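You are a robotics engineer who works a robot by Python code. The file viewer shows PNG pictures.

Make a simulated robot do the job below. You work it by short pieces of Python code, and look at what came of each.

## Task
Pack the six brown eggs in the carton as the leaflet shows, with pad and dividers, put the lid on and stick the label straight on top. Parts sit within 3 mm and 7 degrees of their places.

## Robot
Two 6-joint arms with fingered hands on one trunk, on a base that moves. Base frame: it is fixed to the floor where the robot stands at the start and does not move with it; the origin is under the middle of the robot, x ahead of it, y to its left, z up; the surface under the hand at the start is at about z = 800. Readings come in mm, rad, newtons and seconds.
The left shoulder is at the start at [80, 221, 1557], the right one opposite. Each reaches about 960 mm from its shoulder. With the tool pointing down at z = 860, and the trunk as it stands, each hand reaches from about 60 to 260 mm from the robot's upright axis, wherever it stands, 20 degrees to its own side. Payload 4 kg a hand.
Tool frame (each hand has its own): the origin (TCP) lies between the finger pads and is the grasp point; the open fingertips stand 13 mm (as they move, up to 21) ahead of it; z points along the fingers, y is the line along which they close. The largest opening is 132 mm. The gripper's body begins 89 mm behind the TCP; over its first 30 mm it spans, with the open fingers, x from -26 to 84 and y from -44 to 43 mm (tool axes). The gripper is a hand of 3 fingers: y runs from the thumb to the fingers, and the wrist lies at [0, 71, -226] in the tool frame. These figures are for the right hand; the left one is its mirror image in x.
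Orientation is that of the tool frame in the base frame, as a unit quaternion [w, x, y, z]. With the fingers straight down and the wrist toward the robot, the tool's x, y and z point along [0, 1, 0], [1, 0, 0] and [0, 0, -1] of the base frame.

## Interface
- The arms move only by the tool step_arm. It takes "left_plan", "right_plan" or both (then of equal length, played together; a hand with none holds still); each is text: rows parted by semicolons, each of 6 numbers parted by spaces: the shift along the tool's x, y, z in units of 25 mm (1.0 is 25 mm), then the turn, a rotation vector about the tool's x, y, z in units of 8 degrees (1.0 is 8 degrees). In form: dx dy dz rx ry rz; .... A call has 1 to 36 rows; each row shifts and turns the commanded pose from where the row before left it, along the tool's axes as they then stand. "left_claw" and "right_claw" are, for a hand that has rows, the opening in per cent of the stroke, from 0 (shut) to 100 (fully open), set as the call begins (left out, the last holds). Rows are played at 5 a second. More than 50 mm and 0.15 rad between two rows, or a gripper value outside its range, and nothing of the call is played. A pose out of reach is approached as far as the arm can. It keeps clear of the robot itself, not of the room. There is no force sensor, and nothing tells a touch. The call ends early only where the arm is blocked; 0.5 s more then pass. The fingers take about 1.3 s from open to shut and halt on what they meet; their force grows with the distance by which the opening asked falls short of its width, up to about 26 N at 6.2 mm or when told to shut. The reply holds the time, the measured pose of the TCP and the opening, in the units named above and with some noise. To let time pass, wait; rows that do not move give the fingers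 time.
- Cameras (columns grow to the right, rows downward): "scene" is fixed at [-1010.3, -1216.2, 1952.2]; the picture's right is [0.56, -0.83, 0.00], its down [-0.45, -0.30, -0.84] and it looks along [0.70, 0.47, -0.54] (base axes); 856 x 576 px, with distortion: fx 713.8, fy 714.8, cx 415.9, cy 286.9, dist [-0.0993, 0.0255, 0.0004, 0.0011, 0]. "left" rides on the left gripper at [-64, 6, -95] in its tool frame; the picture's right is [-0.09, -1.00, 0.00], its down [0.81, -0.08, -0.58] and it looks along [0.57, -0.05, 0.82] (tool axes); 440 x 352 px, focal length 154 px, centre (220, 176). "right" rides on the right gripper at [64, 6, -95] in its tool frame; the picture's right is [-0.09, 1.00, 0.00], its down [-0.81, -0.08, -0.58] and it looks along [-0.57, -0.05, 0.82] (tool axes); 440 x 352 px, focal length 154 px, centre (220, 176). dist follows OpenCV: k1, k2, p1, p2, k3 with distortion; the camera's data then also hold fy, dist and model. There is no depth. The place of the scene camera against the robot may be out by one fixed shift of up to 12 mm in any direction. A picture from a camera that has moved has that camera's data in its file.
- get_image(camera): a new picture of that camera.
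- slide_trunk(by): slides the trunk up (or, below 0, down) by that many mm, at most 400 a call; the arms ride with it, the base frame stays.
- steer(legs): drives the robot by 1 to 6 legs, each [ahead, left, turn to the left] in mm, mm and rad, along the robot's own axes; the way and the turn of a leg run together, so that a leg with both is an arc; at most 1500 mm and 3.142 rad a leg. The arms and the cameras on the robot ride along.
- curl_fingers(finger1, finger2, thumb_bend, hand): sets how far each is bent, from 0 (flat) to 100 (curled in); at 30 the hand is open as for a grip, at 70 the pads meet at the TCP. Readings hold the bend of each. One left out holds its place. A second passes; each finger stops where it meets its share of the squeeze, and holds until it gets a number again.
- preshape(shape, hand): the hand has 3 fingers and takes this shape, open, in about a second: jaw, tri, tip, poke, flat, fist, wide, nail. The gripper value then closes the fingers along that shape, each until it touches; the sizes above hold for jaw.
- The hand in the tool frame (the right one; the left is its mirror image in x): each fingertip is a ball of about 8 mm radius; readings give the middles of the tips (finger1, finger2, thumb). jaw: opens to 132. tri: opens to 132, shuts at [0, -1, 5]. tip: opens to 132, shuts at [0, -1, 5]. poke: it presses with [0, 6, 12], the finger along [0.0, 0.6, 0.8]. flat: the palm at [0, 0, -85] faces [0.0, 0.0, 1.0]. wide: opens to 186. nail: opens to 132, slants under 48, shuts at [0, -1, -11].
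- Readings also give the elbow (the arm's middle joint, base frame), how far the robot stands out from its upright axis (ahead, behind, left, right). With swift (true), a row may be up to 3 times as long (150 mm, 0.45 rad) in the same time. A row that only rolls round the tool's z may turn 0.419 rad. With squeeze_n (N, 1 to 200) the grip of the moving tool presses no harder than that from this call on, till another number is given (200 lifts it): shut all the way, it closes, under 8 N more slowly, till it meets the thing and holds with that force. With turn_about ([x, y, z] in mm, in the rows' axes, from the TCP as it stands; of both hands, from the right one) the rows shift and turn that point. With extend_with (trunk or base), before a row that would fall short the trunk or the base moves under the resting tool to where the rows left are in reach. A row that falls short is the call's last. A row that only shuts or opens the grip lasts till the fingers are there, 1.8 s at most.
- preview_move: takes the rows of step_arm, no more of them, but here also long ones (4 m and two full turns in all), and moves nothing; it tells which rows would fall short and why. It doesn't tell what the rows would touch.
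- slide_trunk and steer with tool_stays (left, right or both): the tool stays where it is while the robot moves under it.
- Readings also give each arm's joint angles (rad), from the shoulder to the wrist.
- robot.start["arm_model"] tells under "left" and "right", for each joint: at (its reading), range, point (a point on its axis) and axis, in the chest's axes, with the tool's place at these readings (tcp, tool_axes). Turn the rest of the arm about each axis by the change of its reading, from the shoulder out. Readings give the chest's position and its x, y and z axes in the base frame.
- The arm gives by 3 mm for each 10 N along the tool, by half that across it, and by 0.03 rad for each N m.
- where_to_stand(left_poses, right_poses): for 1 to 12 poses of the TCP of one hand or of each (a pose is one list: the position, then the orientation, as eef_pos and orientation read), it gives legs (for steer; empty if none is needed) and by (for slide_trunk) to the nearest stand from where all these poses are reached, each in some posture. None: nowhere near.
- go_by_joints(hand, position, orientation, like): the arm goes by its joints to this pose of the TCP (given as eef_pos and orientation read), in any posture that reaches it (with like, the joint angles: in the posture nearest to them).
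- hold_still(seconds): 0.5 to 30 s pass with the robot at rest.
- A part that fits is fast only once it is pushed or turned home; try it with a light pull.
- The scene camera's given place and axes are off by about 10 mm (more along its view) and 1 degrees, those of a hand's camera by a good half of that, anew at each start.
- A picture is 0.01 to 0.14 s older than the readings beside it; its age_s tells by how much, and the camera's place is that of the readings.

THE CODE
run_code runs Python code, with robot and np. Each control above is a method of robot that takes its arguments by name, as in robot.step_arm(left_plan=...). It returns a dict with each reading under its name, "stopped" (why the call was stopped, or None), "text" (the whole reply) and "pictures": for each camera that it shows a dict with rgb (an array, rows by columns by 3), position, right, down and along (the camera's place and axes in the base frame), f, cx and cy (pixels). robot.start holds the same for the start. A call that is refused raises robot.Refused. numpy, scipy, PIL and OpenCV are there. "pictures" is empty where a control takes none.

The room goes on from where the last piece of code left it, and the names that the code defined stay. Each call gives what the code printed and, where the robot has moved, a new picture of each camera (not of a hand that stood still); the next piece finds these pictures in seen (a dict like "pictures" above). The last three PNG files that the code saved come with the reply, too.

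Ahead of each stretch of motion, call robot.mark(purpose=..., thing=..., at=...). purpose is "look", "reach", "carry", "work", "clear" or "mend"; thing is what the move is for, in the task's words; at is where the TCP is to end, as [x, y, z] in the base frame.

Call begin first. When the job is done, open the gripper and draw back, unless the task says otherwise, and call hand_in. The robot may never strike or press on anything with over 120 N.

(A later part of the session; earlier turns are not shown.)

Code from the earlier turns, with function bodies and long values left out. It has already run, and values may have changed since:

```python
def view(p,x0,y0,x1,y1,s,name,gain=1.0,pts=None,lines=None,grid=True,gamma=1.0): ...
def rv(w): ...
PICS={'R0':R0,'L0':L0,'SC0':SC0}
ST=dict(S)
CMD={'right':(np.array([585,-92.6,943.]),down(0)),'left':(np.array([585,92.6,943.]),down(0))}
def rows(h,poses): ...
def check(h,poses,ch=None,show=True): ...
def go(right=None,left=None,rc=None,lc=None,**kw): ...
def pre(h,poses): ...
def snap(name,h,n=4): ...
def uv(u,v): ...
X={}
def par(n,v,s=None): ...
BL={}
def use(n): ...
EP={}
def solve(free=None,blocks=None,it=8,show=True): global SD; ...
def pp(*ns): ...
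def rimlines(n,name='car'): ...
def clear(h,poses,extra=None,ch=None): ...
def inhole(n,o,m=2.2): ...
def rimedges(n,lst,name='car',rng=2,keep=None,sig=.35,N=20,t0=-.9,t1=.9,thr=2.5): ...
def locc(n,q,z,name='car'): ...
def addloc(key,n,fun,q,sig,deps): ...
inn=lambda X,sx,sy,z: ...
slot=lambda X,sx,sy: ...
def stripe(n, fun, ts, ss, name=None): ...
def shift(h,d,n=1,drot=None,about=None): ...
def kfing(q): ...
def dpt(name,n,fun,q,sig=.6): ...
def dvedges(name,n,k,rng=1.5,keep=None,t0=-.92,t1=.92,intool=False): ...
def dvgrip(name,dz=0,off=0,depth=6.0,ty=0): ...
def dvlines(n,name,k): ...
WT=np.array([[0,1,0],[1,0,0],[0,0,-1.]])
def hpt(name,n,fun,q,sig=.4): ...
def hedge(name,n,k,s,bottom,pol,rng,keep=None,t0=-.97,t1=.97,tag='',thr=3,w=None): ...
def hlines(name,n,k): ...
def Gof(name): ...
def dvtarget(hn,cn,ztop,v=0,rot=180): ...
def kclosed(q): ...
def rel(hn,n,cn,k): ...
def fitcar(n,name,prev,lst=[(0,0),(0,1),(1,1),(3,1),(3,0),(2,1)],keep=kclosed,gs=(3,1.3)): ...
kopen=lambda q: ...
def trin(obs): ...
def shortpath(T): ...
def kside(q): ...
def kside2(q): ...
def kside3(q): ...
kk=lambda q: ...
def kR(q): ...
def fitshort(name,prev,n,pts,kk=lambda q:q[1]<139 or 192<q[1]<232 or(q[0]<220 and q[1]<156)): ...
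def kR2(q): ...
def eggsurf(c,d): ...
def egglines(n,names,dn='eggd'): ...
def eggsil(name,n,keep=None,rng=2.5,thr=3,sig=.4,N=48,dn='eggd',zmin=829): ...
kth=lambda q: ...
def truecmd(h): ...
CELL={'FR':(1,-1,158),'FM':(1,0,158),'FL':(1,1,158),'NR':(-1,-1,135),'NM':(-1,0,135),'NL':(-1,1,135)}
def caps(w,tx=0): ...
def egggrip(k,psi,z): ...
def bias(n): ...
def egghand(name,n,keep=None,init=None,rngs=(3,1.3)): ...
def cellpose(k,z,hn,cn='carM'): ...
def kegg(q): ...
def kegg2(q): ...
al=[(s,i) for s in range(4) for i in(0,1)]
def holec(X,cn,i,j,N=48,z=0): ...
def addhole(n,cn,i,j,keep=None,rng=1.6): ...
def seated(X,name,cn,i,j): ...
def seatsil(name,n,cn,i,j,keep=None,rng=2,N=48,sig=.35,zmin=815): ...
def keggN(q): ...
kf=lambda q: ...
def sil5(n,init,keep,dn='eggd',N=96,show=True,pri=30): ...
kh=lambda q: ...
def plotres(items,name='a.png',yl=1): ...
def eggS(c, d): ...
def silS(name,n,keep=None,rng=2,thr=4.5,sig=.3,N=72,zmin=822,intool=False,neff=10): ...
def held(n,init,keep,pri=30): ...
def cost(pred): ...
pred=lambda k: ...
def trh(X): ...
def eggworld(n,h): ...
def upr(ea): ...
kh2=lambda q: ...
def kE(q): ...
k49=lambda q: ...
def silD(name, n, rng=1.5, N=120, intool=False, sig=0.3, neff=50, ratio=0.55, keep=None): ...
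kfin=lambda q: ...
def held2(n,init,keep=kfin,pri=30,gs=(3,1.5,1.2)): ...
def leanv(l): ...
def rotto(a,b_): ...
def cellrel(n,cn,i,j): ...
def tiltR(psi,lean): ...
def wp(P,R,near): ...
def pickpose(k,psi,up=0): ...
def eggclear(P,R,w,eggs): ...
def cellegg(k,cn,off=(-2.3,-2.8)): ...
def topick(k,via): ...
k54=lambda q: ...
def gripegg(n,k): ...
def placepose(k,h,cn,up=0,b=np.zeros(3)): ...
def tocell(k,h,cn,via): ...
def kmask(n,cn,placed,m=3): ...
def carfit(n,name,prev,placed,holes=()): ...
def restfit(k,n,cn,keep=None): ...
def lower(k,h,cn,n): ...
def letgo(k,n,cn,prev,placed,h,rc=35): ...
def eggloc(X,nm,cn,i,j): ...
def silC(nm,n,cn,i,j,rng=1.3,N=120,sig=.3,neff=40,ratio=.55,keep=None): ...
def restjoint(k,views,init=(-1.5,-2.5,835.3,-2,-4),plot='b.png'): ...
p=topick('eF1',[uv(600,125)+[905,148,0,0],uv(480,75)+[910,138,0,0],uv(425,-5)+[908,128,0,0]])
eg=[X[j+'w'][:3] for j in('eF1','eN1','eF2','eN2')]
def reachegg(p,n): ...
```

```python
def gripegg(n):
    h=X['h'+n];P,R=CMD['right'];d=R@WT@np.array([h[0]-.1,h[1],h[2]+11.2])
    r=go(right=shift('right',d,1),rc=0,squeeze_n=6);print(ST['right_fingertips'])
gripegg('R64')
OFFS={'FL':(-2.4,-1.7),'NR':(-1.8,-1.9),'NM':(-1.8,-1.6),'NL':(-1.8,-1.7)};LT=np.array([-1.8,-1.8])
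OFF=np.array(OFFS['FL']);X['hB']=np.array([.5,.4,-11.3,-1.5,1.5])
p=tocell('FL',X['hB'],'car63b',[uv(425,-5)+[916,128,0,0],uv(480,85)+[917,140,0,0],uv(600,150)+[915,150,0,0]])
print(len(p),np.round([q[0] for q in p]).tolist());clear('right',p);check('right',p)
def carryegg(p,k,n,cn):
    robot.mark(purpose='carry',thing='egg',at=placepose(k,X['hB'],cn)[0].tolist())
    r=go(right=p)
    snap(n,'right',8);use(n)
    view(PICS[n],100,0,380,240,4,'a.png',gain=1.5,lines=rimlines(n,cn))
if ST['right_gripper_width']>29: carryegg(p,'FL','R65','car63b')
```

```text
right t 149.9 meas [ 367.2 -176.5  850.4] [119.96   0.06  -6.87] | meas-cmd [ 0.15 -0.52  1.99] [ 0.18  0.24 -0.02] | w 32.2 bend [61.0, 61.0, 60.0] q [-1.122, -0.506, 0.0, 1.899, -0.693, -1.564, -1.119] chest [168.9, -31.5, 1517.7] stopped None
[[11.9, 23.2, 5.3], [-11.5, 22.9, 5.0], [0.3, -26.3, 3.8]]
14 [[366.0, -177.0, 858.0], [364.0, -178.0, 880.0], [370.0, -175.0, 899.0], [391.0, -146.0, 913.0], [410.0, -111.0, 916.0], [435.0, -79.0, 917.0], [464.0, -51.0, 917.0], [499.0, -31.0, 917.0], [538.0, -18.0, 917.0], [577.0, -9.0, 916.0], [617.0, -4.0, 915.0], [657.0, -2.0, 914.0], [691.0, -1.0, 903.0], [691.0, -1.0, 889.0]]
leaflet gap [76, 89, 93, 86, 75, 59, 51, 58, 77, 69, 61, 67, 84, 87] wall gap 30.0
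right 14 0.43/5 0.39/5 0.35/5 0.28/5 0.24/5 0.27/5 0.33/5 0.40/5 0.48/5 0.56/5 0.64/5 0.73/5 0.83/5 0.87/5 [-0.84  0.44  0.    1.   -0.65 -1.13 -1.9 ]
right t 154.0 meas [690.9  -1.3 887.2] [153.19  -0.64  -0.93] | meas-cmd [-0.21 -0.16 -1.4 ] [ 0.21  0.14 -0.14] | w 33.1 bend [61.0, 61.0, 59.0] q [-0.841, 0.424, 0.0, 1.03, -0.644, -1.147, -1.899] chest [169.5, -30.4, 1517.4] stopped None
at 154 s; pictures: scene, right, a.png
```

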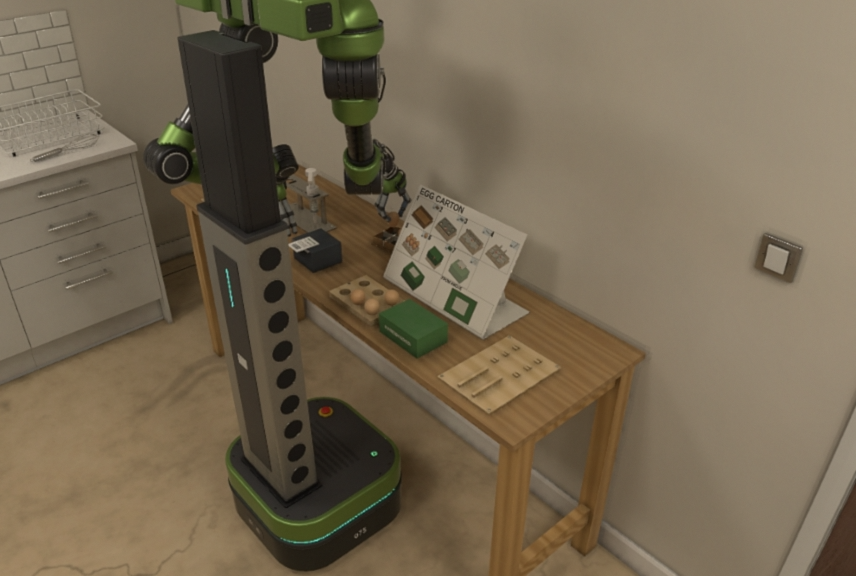

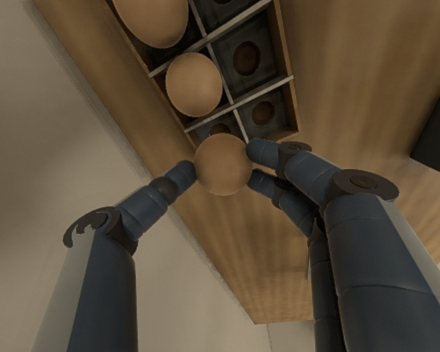

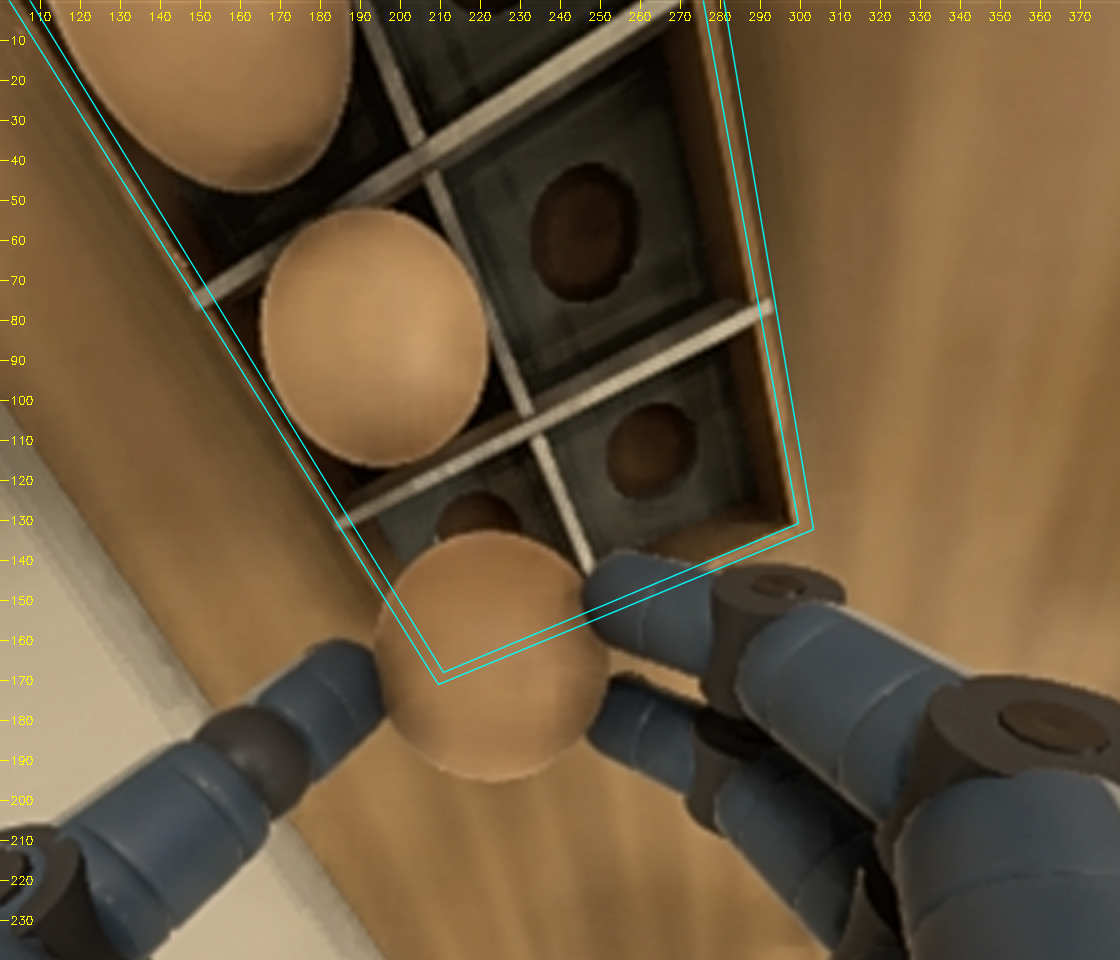

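```python
def held3(n,h,pri=(2.5,2.5),keep=kfin):
    nm='h'+n;par(nm,h,[10,10,.7,*pri])
    for g in(3,1.5,1.2):
        a=silS(nm,n,rng=g,N=96,intool=True,neff=60,sig=.3,keep=keep,thr=3.5);solve([nm],show=False)
    res=BL[nm+'S@'+n][1](X)/a[1];print(n,X[nm],SD[nm],len(res),res.std().round(2));return (n,a[0],res)
carfit('R65','car65','car63b',['FR','FM'],[(-1,0),(-1,1)])
plotres([held3('R65',X['hB'])],'b.png');cellrel('R65','car65',1,1);restfit('FM','R65','car65')
view(PICS['R65'],130,0,340,210,5,'a.png',gain=1.5,lines=rimlines('R65','car65'),pts=np.vstack([v for k,v in EP.items() if 'R65' in k]))
```

```text
rms 0.4 {}
car65 [664.63 -45.46 829.3   -6.61] +- [0.56 0.61 0.05 0.13]
dR65 [ 0.   -0.    0.06  0.01  0.    0.  ] +- [0.55 0.55 0.21 0.89 0.9  0.9 ]
car65 [664.66 -45.26 829.29  -6.61] +- [0.56 0.57 0.05 0.11]
R65 [  0.23  -0.15 -10.93  -0.24   2.57] [0.08 0.2  0.28 1.2  1.13] 52 0.22
egg in cell [ -3.12  -2.14 876.62] lean [-2.23 -0.41] bias [ 0.03 -0.95 -1.07]
FM rests at [ -3.53  -2.79 835.5 ] lean [2.77 2.09] +- [3.62 2.72] 98
at 154 s; pictures: b.png, a.png
```

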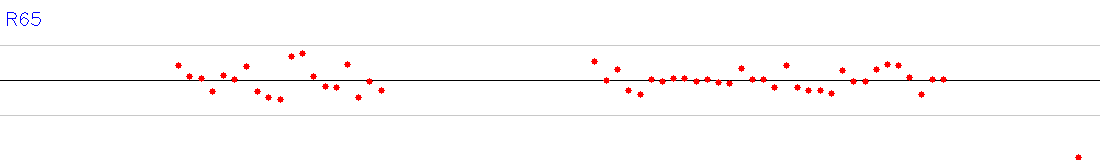

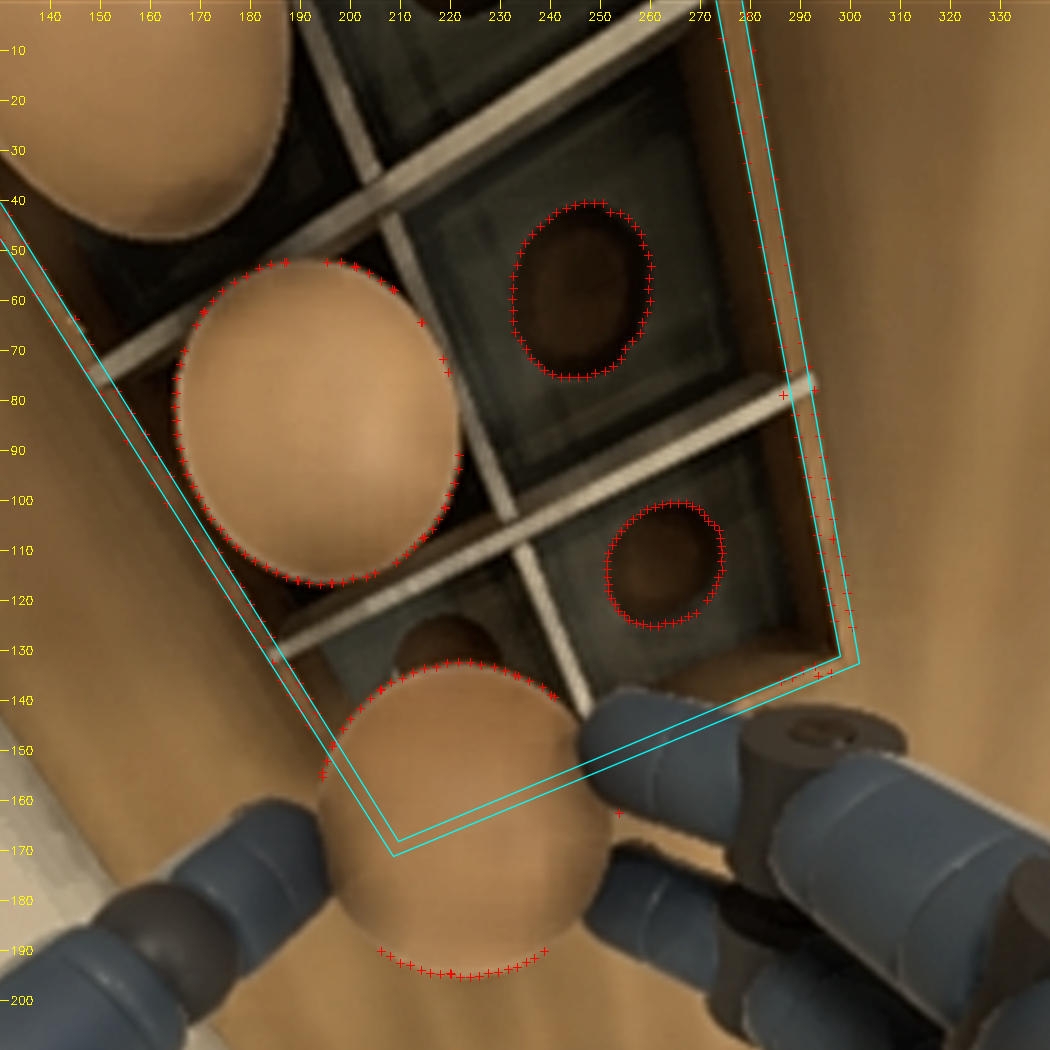

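```python
def lower(k,h,cn,n,bz=None):
    b=bias(n)
    if bz is not None: b[2]=bz
    p=[placepose(k,h,cn,u,b) for u in(30,16,6,1,-.2)]
    r=go(right=p)
def placed(k,n,cn,prev,done,holes):
    snap(n,'right',8);carfit(n,cn,prev,done,holes)
    plotres([held3(n,X['hB'],pri=(1.5,1.5))],'b.png');cellrel(n,cn,*CELL[k][:2])
    view(PICS[n],130,20,370,260,4.5,'a.png',gain=1.5,lines=rimlines(n,cn),pts=np.vstack([v for kk,v in EP.items() if n in kk]))
X['hB']=np.array([.23,-.05,-11.1,-.5,2.2])
lower('FL',X['hB'],'car65','R65',0)
placed('FL','R66','car66','car65',['FR','FM'],[(-1,0),(-1,1)])
```

```text
right t 155.2 meas [693.1  -1.9 846.2] [153.62  -1.17  -1.81] | meas-cmd [ 1.16 -1.    0.01] [0.02 0.05 0.13] | w 33.2 bend [61.0, 61.0, 59.0] q [-0.834, 0.469, 0.0, 0.836, -0.672, -1.011, -1.808] chest [169.4, -30.4, 1517.5] stopped None
rms 0.43 {}
car66 [662.05 -73.95 829.29  -6.64] +- [0.56 0.59 0.05 0.14]
dR66 [-0.    0.    0.41 -0.12  0.03  0.  ] +- [0.55 0.55 0.14 0.88 0.9  0.9 ]
car66 [662.06 -74.14 829.29  -6.59] +- [0.56 0.56 0.05 0.13]
R66 [  0.14  -0.15 -10.65  -0.52   1.02] [0.06 0.15 0.21 0.91 0.88] 59 0.17
egg in cell [ -2.51  27.7  836.1 ] lean [-0.61 -2.27] bias [ 0.56 -0.64  0.54]
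at 155 s; pictures: scene, right, b.png, a.png
```

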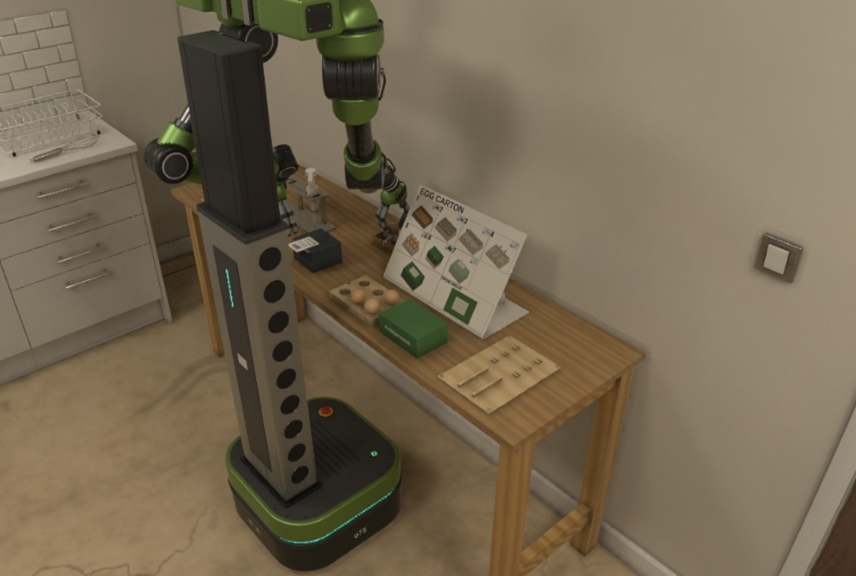

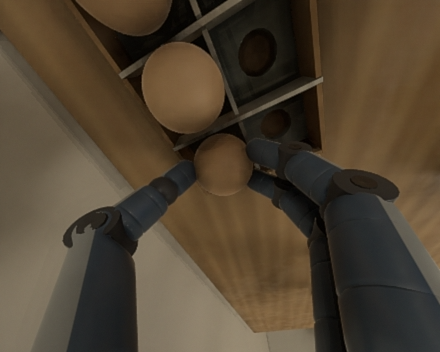

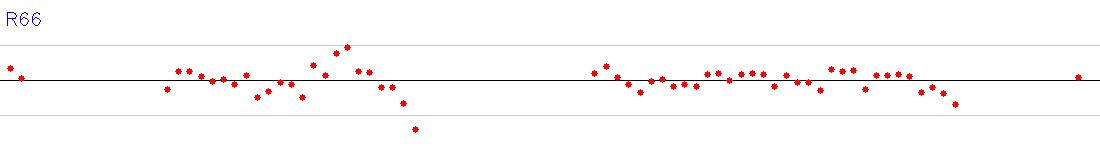

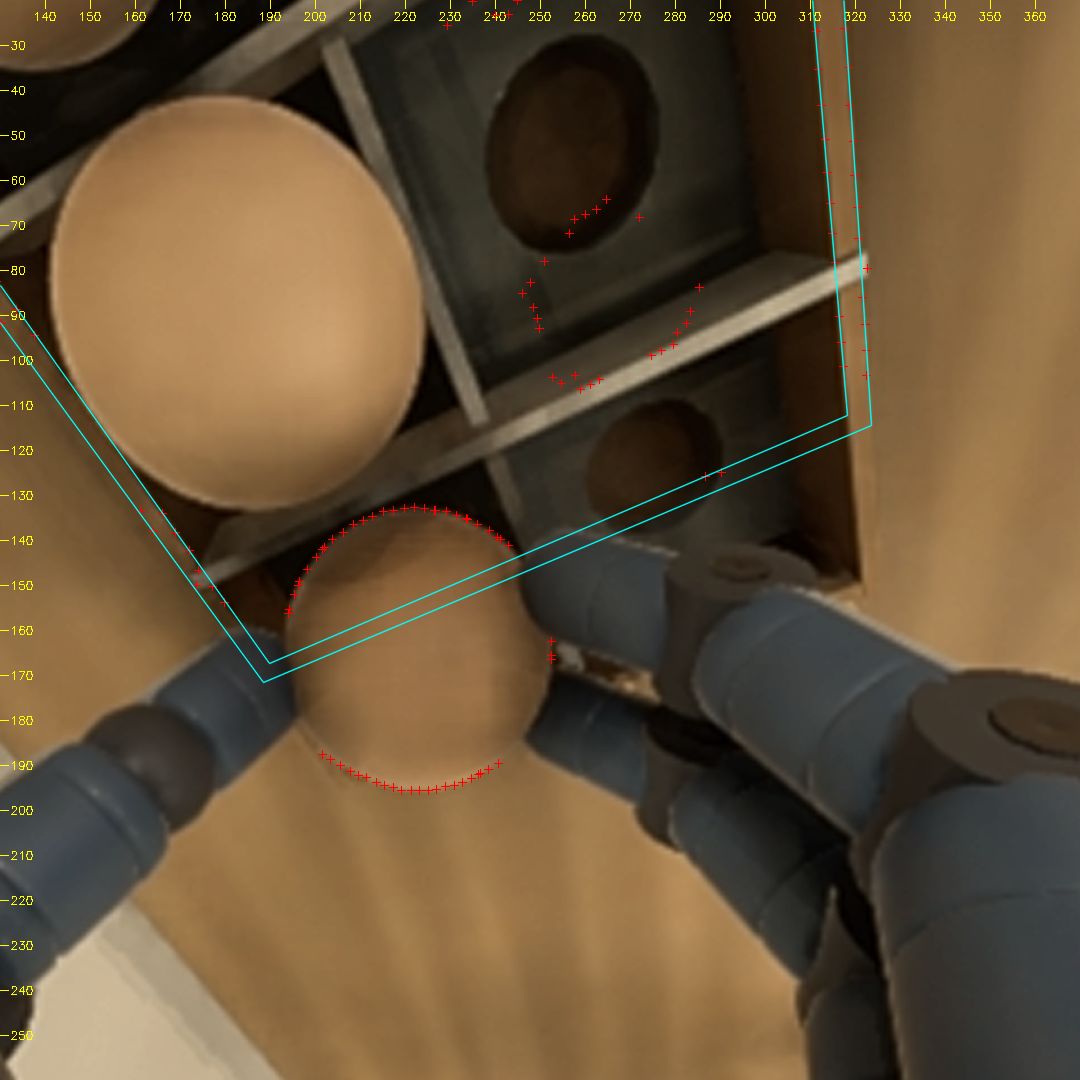

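```python
def carfit(n,name,prev,placed,holes=(),gs=(3,1.5,1.2)):
    use(n);X['d'+n][:]=0;kp=kmask(n,prev,placed);par(name,X[prev].copy(),[2.5,2.5,.05,1])
    for k in [k for k in BL if k.endswith('@'+n) and (k.startswith('hole') or 'rim' in k)]: BL.pop(k);EP.pop(k,None)
    for g in gs:
        rimedges(n,al,name,rng=g,keep=kp,N=40,thr=2)
        for i,j in holes: addhole(n,name,i,j,keep=kp,rng=g)
        solve(['d'+n,name],show=g==gs[-1],blocks=lambda k:k.endswith('@'+n) and (k.startswith('hole') or 'rim' in k))
    pp(name)
carfit('R66','car66','car65',['FR','FM'],[(-1,0),(-1,1)]);cellrel('R66','car66',1,1)
view(PICS['R66'],130,20,370,260,4,'a.png',gain=1.5,lines=rimlines('R66','car66'),pts=np.vstack([v for kk,v in EP.items() if 'R66' in kk]))
```

```text
rms 0.4 {}
car66 [665.3  -45.64 829.27  -6.59] +- [0.54 0.54 0.05 0.1 ]
egg in cell [ -2.51  -0.97 836.06] lean [-0.61 -2.28] bias [ 0.53 -0.62  0.48]
at 155 s; pictures: a.png
```

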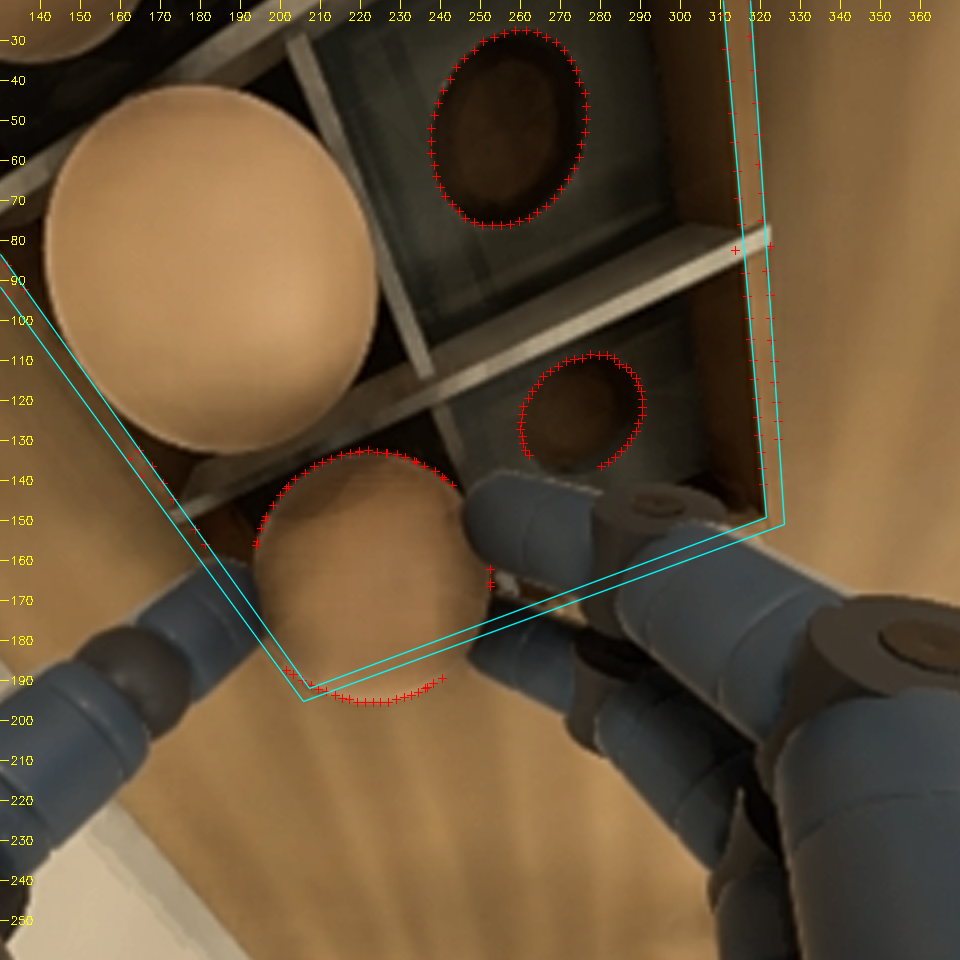

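```python
Q=rv([0,0,np.radians(X['car66'][3])])
r=go(right=shift('right',Q@[.1,-1.0,-.6],1))
def letgo(k,n,cn,prev,done,h,holes=(),rc=35):
    P=CMD['right'][0];robot.mark(purpose='clear',thing='egg',at=[P[0],P[1],P[2]+50])
    r=go(right=[CMD['right']]*2,rc=rc)
    snap(n,'right',8);carfit(n,cn,prev,done,holes)
    nm='h'+n;par(nm,np.r_[h[:3]+[.5,1,-.3],h[3]-2,h[4]+1],[10,10,.5,3,3])
    for g in(4,2,1.2):
        a=silS(nm,n,rng=g,N=96,intool=True,neff=40,sig=.4,thr=3);solve([nm],show=False)
    cellrel(n,cn,*CELL[k][:2])
    view(PICS[n],160,100,300,230,7,'a.png',gain=1.5,lines=rimlines(n,cn),pts=EP[nm+'S@'+n])
letgo('FL','R67','car67','car66',['FR','FM'],X['hB'],[(-1,0),(-1,1)])
```

```text
right t 155.6 meas [692.9  -2.1 846.1] [153.62  -1.17  -1.81] | meas-cmd [ 0.98 -0.2   0.51] [0.02 0.05 0.13] | w 33.2 bend [61.0, 61.0, 59.0] q [-0.834, 0.468, 0.0, 0.838, -0.672, -1.011, -1.808] chest [169.2, -30.4, 1517.5] stopped None
right t 157.0 meas [692.3  -1.3 846.5] [153.62  -1.17  -1.81] | meas-cmd [0.38 0.6  0.91] [0.02 0.05 0.13] | w 45.6 bend [56.0, 56.0, 56.0] q [-0.834, 0.469, 0.0, 0.834, -0.674, -1.009, -1.806] chest [169.5, -30.4, 1517.4] stopped None
rms 0.37 {}
car67 [664.98 -45.12 829.26  -6.65] +- [0.54 0.54 0.05 0.11]
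egg in cell [ -1.44  -4.   835.15] lean [ 0.09 -6.92] bias [-0.01  0.43  0.1 ]
at 157 s; pictures: scene, right, a.png
```

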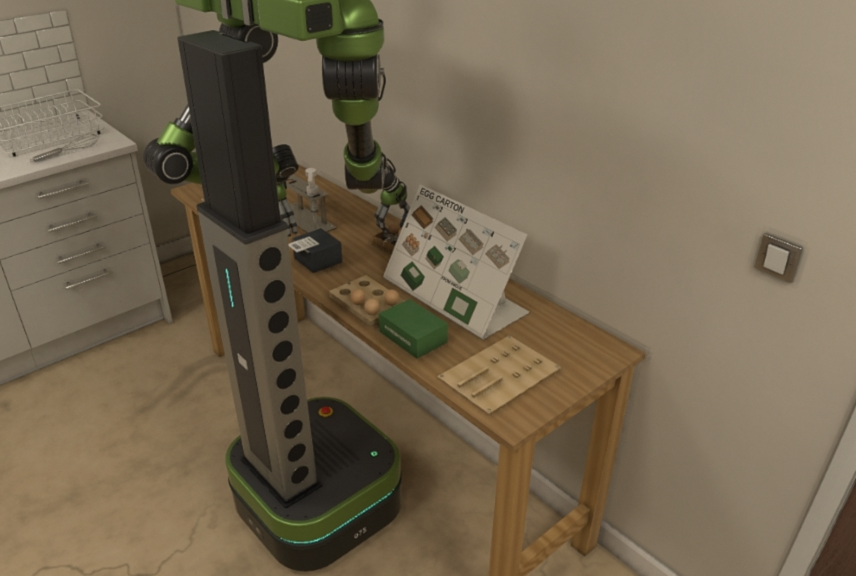

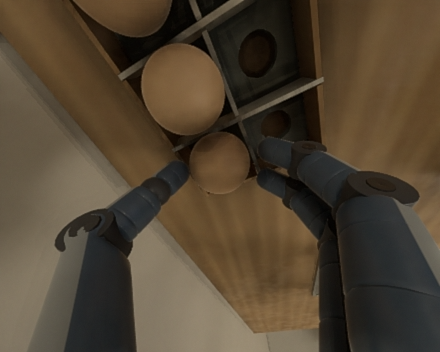

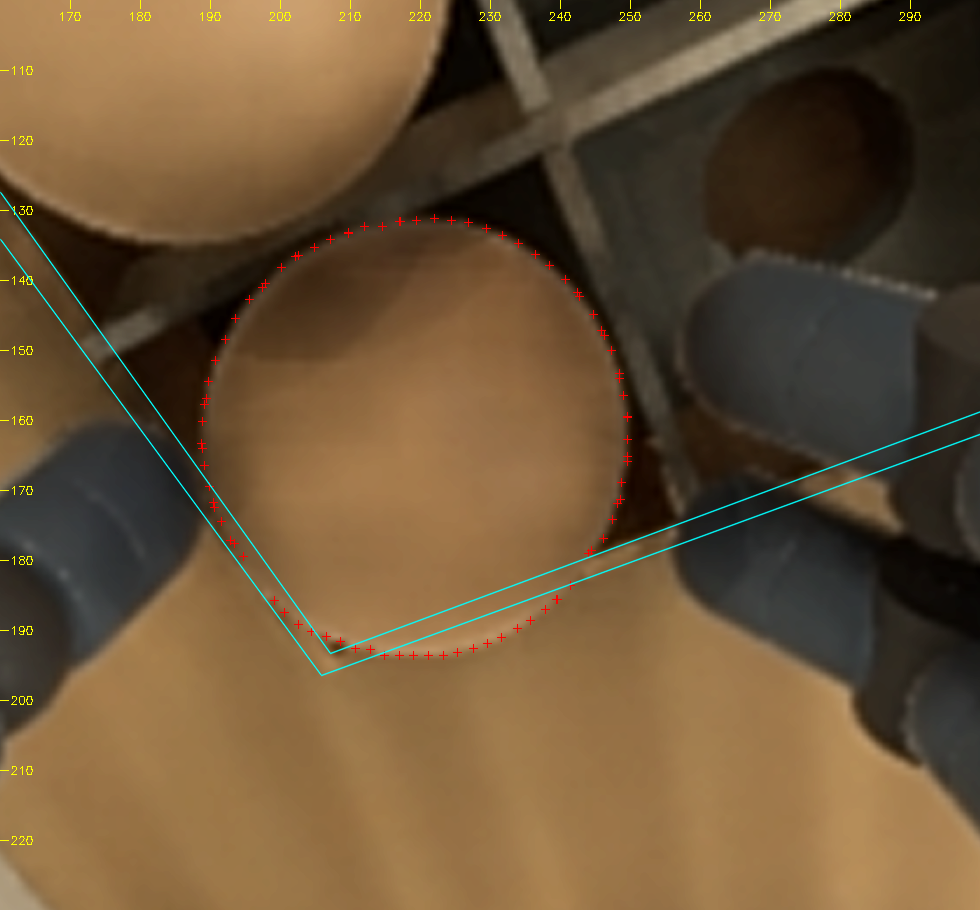

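```python
p=topick('eN1',[uv(600,150)+[905,148,0,0],uv(480,80)+[910,142,0,0],uv(400,-5)+[908,140,0,0]])
eg=[X[j+'w'][:3] for j in('eN1','eF2','eN2')]
print(len(p),np.round([q[0] for q in p]).tolist(),[round(eggclear(q,Rr,46,eg),1) for q,Rr in p[-6:]]);clear('right',p);check('right',p)
t=robot.preview_move(right_plan=rows('right',p))['text'];print(t)
if 'every row is in reach' in t: reachegg(p,'R68')
```

```text
17 [[692.0, -2.0, 860.0], [692.0, -2.0, 884.0], [683.0, 11.0, 897.0], [643.0, 4.0, 904.0], [603.0, -8.0, 906.0], [563.0, -18.0, 908.0], [523.0, -29.0, 909.0], [483.0, -43.0, 910.0], [447.0, -63.0, 910.0], [413.0, -87.0, 909.0], [378.0, -110.0, 908.0], [342.0, -131.0, 904.0], [307.0, -152.0, 897.0], [294.0, -160.0, 895.0], [297.0, -158.0, 875.0], [299.0, -157.0, 857.0], [299.0, -157.0, 849.0]] [np.float64(40.7), np.float64(29.7), np.float64(31.1), np.float64(15.1), np.float64(4.5), np.float64(1.9)]
leaflet gap [93, 87, 91, 70, 60, 68, 62, 49, 51, 69, 93, 117, 141, 150, 138, 128, 124] wall gap 29.0
right 17 0.85/3 0.90/5 0.83/5 0.71/5 0.61/5 0.53/5 0.47/5 0.41/5 0.38/5 0.35/5 0.34/5 0.33/5 0.31/5 0.25/1 0.26/1 0.27/1 0.28/1 [-1.59 -0.6   0.    1.93 -0.7  -1.62 -1.  ]
every row is in reach
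right fingertips at the last pose, as now bent (base frame): [[269.0, -146.0, 841.0], [284.0, -127.0, 844.0], [324.0, -177.0, 847.0]]
right t 161.4 meas [ 299.2 -157.3  849.9] [139.59   2.78  -6.29] | meas-cmd [-0.21 -0.36  0.59] [-0.18  0.04 -0.27] | w 45.6 bend [56.0, 56.0, 56.0] q [-1.607, -0.597, 0.0, 1.937, -0.695, -1.641, -0.988] chest [167.9, -31.5, 1517.6] stopped None
[  0.6   -1.17 -11.99  -2.6    1.14] [0.05 0.16 0.21 1.12 0.94] 63 (array([ 300.97, -155.61,  838.36]), array([-0.15, -0.07,  0.99])) [-0.01 -0.58  0.86]
at 161 s; pictures: scene, right, a.png
```

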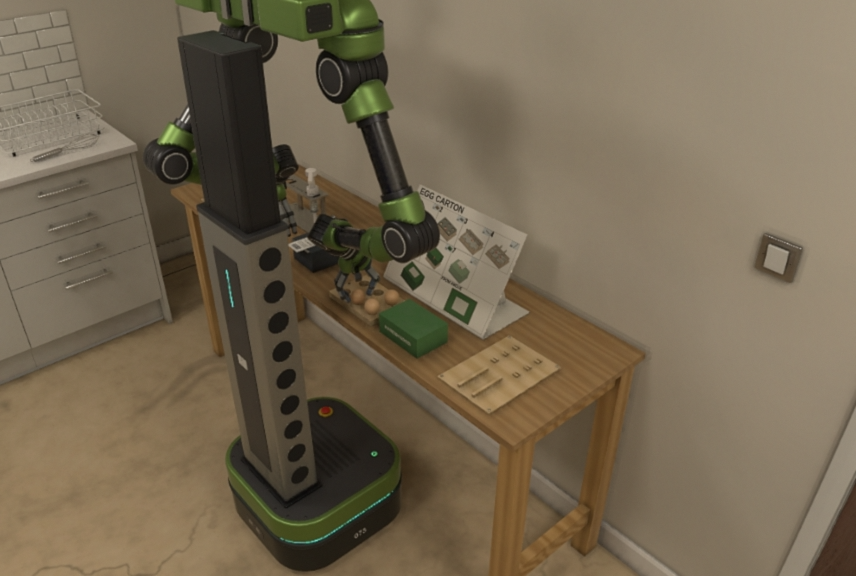

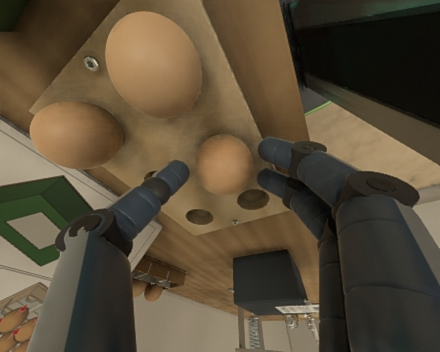

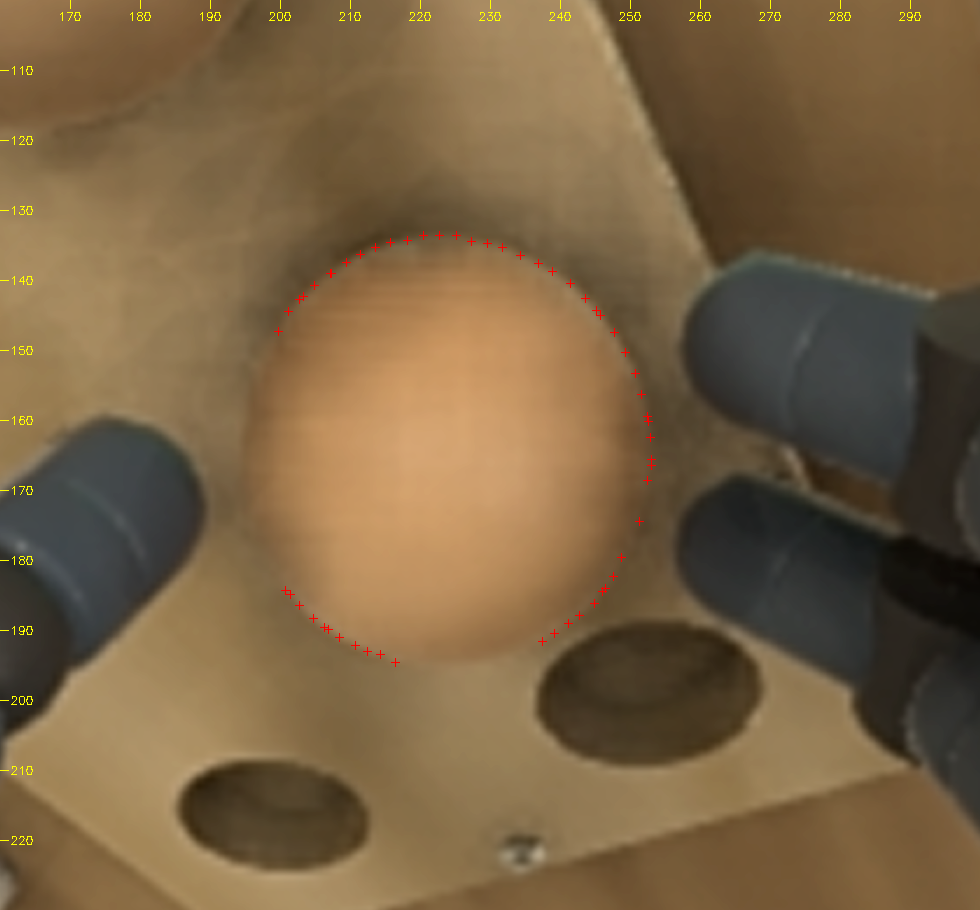

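```python
gripegg('R68')
OFFS.update({'NR':(-1.8,-1.9),'NM':(-1.8,-1.9),'NL':(-1.8,-1.9)});LT=np.array([-1.6,-1.6])
OFF=np.array(OFFS['NR']);X['hB']=np.array([.4,.2,-11.3,-.7,1.8])
for th in(125,130):
    CELL['NR']=(-1,-1,th)
    p=tocell('NR',X['hB'],'car67',[uv(400,-5)+[916,138,0,0],uv(480,88)+[917,132,0,0],uv(570,120)+[915,126,0,0]])
    print(len(p),np.round([q[0] for q in p]).tolist());clear('right',p+[placepose('NR',X['hB'],'car67')]);check('right',p)
view(PICS['R68'],0,270,80,352,10,'a.png',gain=1.4)
```

```text
right t 162.2 meas [ 301.2 -155.7  848.7] [139.59   2.78  -6.29] | meas-cmd [ 1.35 -0.01  0.07] [-0.18  0.04 -0.27] | w 32.0 bend [60.0, 59.0, 60.0] q [-1.604, -0.59, 0.0, 1.932, -0.696, -1.639, -0.991] chest [168.1, -31.5, 1517.7] stopped None
[[11.7, 24.4, 5.2], [-12.6, 24.6, 5.7], [0.3, -27.4, 5.5]]
14 [[299.0, -156.0, 859.0], [296.0, -157.0, 880.0], [303.0, -154.0, 900.0], [335.0, -135.0, 913.0], [371.0, -114.0, 915.0], [405.0, -90.0, 916.0], [436.0, -63.0, 917.0], [470.0, -40.0, 917.0], [510.0, -31.0, 917.0], [551.0, -27.0, 916.0], [592.0, -29.0, 915.0], [617.0, -62.0, 913.0], [634.0, -93.0, 903.0], [634.0, -93.0, 889.0]]
leaflet gap [129, 141, 147, 128, 102, 80, 63, 56, 51, 59, 70, 34, -1, -5, -3] wall gap 80.0
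right 14 0.28/1 0.27/1 0.30/5 0.32/5 0.31/5 0.30/5 0.28/5 0.28/5 0.30/5 0.33/5 0.36/5 0.39/5 0.44/5 0.48/5 [-0.75  0.25  0.    1.29 -0.66 -1.53 -1.54]
14 [[299.0, -156.0, 859.0], [296.0, -157.0, 880.0], [303.0, -154.0, 900.0], [335.0, -135.0, 913.0], [371.0, -114.0, 915.0], [405.0, -90.0, 916.0], [436.0, -63.0, 917.0], [470.0, -40.0, 917.0], [510.0, -31.0, 917.0], [551.0, -27.0, 916.0], [592.0, -29.0, 915.0], [617.0, -62.0, 913.0], [634.0, -93.0, 903.0], [634.0, -93.0, 889.0]]
leaflet gap [129, 141, 147, 128, 102, 80, 63, 56, 51, 59, 70, 31, -7, -11, -3] wall gap 76.0
right 14 0.28/1 0.27/1 0.30/5 0.32/5 0.31/5 0.30/5 0.28/5 0.28/5 0.30/5 0.33/5 0.37/5 0.42/5 0.49/5 0.53/5 [-0.75  0.23  0.    1.31 -0.66 -1.48 -1.61]
at 162 s; pictures: scene, right, a.png
```

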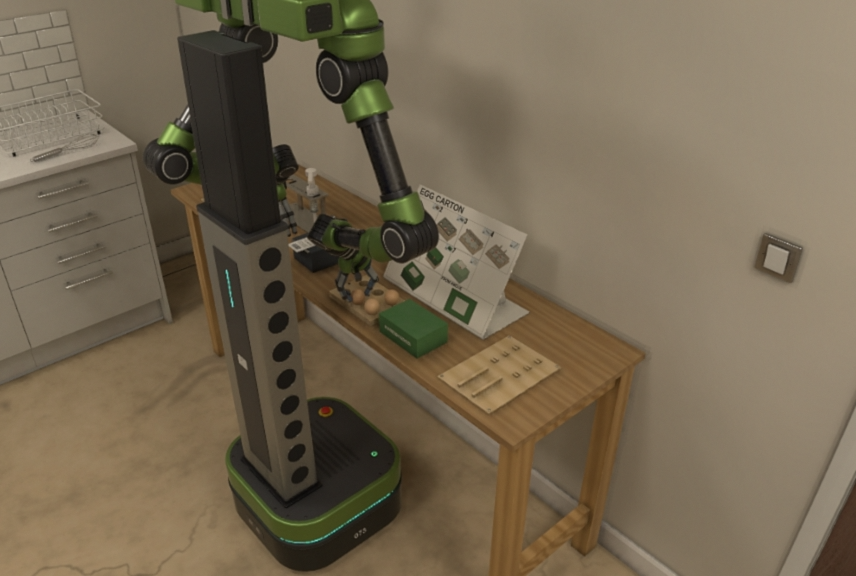

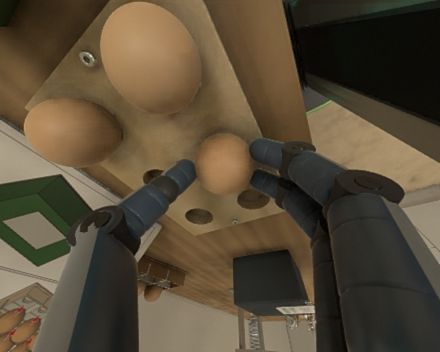

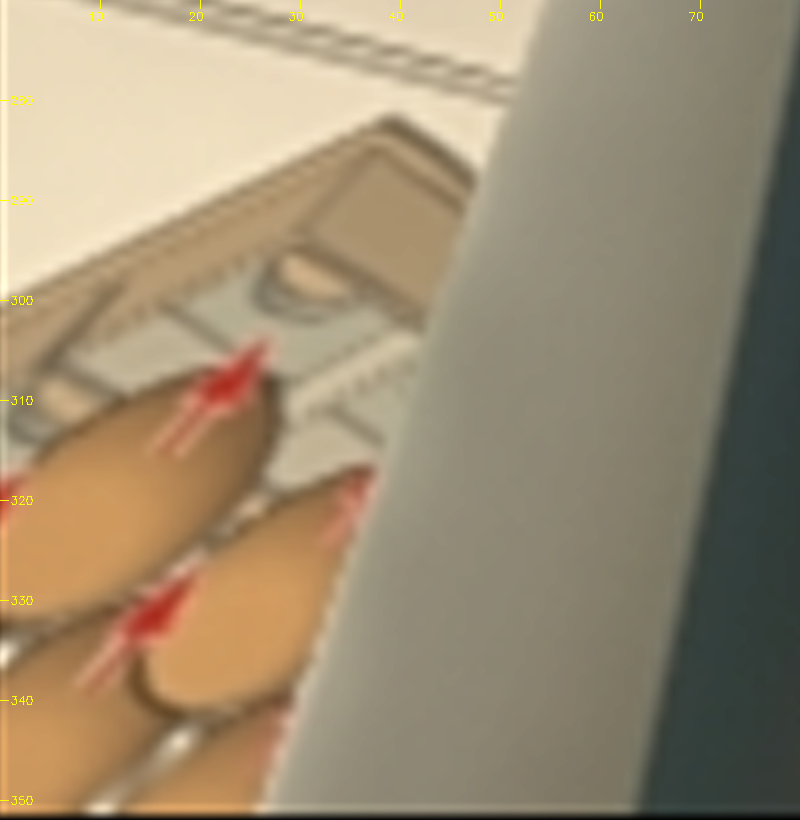

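```python
for th in(90,95,100,105):
    CELL['NR']=(-1,-1,th)
    p=tocell('NR',X['hB'],'car67',[uv(400,-5)+[916,138,0,0],uv(480,88)+[917,126,0,0],uv(570,125)+[915,th+5,0,0]])
    pf=p+[placepose('NR',X['hB'],'car67',u) for u in(20,0)]
    print(th,len(p));clear('right',pf);check('right',pf)
```

```text
90 16
leaflet gap [129, 141, 147, 128, 102, 79, 61, 54, 48, 48, 49, 51, 52, 40, 15, 18, 24, 31] wall gap 87.0
right 18 0.28/1 0.27/1 0.30/5 0.32/5 0.31/5 0.30/5 0.27/5 0.23/5 0.20/5 0.16/5 0.11/5 0.08/5 0.07/5 0.09/5 0.13/5 0.17/5 0.24/5 0.30/5 [-0.73  0.4   0.    0.95 -0.53 -1.71 -0.96]
95 15
leaflet gap [129, 141, 147, 127, 101, 77, 60, 53, 48, 49, 53, 56, 42, 16, 19, 25, 26] wall gap 88.0
right 17 0.28/1 0.27/1 0.30/5 0.32/5 0.30/5 0.29/5 0.26/5 0.23/5 0.19/5 0.16/5 0.12/5 0.11/5 0.13/5 0.17/5 0.21/5 0.27/5 0.33/5 [-0.73  0.38  0.    0.98 -0.56 -1.67 -1.03]
100 15
leaflet gap [129, 141, 147, 129, 104, 81, 64, 55, 49, 50, 55, 58, 40, 16, 19, 21, 20] wall gap 88.0
right 17 0.28/1 0.27/1 0.30/5 0.32/5 0.31/5 0.30/5 0.27/5 0.23/5 0.21/5 0.18/5 0.16/5 0.15/5 0.17/5 0.22/5 0.25/5 0.31/5 0.37/5 [-0.74  0.36  0.    1.   -0.59 -1.64 -1.1 ]
105 14
leaflet gap [129, 141, 147, 128, 101, 79, 62, 54, 49, 55, 63, 42, 16, 19, 15, 14] wall gap 87.0
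right 16 0.28/1 0.27/1 0.30/5 0.32/5 0.31/5 0.29/5 0.26/5 0.23/5 0.21/5 0.20/5 0.20/5 0.21/5 0.26/5 0.29/5 0.35/5 0.41/5 [-0.74  0.34  0.    1.03 -0.61 -1.6  -1.17]
at 162 s; pictures: none, as the robot has not moved
```

```python
CELL['NR']=(-1,-1,99)
p=tocell('NR',X['hB'],'car67',[uv(400,-5)+[916,138,0,0],uv(480,88)+[916,126,0,0],uv(575,125)+[910,104,0,0]])
clear('right',p);check('right',p)
t=robot.preview_move(right_plan=rows('right',p))['text'];print(t)
if 'every row is in reach' in t: carryegg(p,'NR','R69','car67')
```

```text
leaflet gap [129, 141, 147, 129, 104, 81, 63, 55, 48, 49, 55, 61, 41, 16, 19] wall gap 88.0
right 15 0.28/1 0.27/1 0.30/5 0.32/5 0.31/5 0.30/5 0.27/5 0.24/5 0.21/5 0.19/5 0.17/5 0.16/5 0.17/5 0.21/5 0.24/5 [-0.74  0.33  0.    1.18 -0.59 -1.76 -1.17]
every row is in reach
right fingertips at the last pose, as now bent (base frame): [[621.0, -68.0, 884.0], [644.0, -67.0, 884.0], [635.0, -120.0, 882.0]]
right t 166.5 meas [634.1 -92.4 887.7] [92.44 -2.96 -1.1 ] | meas-cmd [ 0.81  0.78 -0.86] [-0.17  0.03 -0.01] | w 33.2 bend [60.0, 60.0, 61.0] q [-0.742, 0.319, 0.0, 1.201, -0.595, -1.775, -1.166] chest [169.9, -30.3, 1517.1] stopped None
at 166 s; pictures: scene, right, a.png
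```

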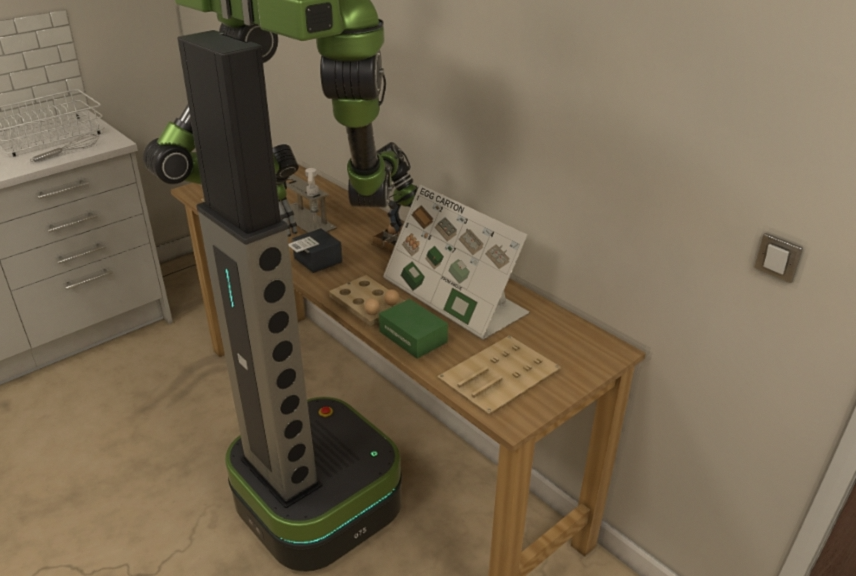

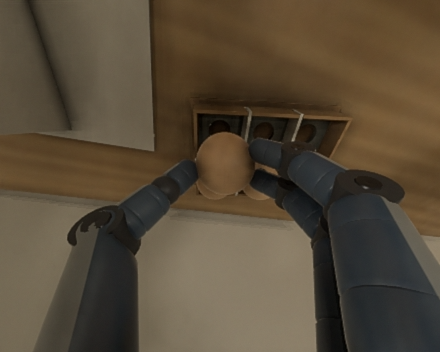

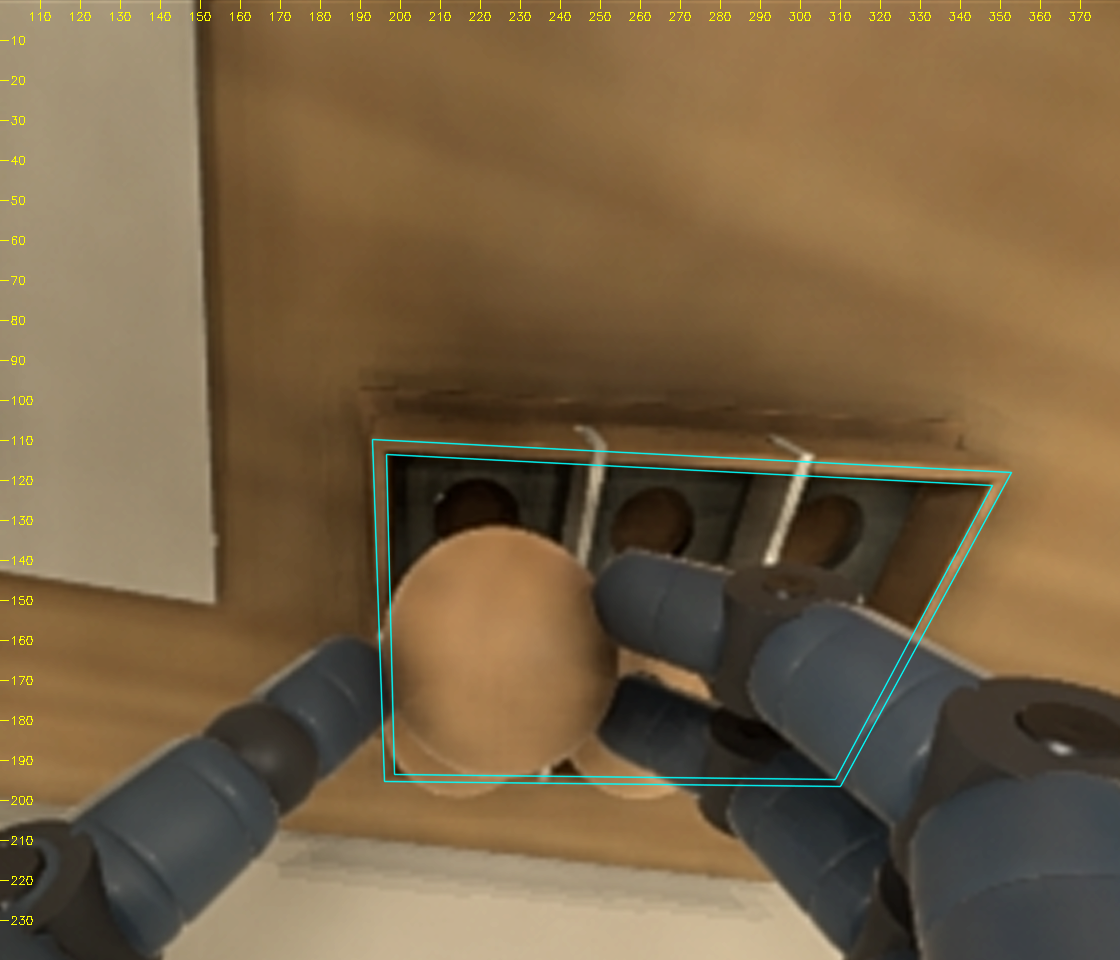

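```python
F3=['FR','FM','FL']
carfit('R69','car69','car67',F3,[(-1,-1),(-1,0)])
plotres([held3('R69',X['hB'],pri=(1.5,1.5))],'b.png');cellrel('R69','car69',-1,-1)
X['hB']=X['hR69'].copy()
view(PICS['R69'],170,80,370,220,5,'a.png',gain=1.5,lines=rimlines('R69','car69'),pts=np.vstack([v for k,v in EP.items() if 'R69' in k]))
```

```text
rms 0.3 {}
car69 [664.21 -45.25 829.26  -6.66] +- [0.55 0.55 0.05 0.12]
R69 [  1.72   0.35 -10.83   1.3    3.14] [0.07 0.18 0.26 1.08 0.86] 56 0.26
egg in cell [ -0.53   0.27 877.62] lean [0.11 0.18] bias [ 0.95  0.63 -0.24]
at 166 s; pictures: b.png, a.png
```

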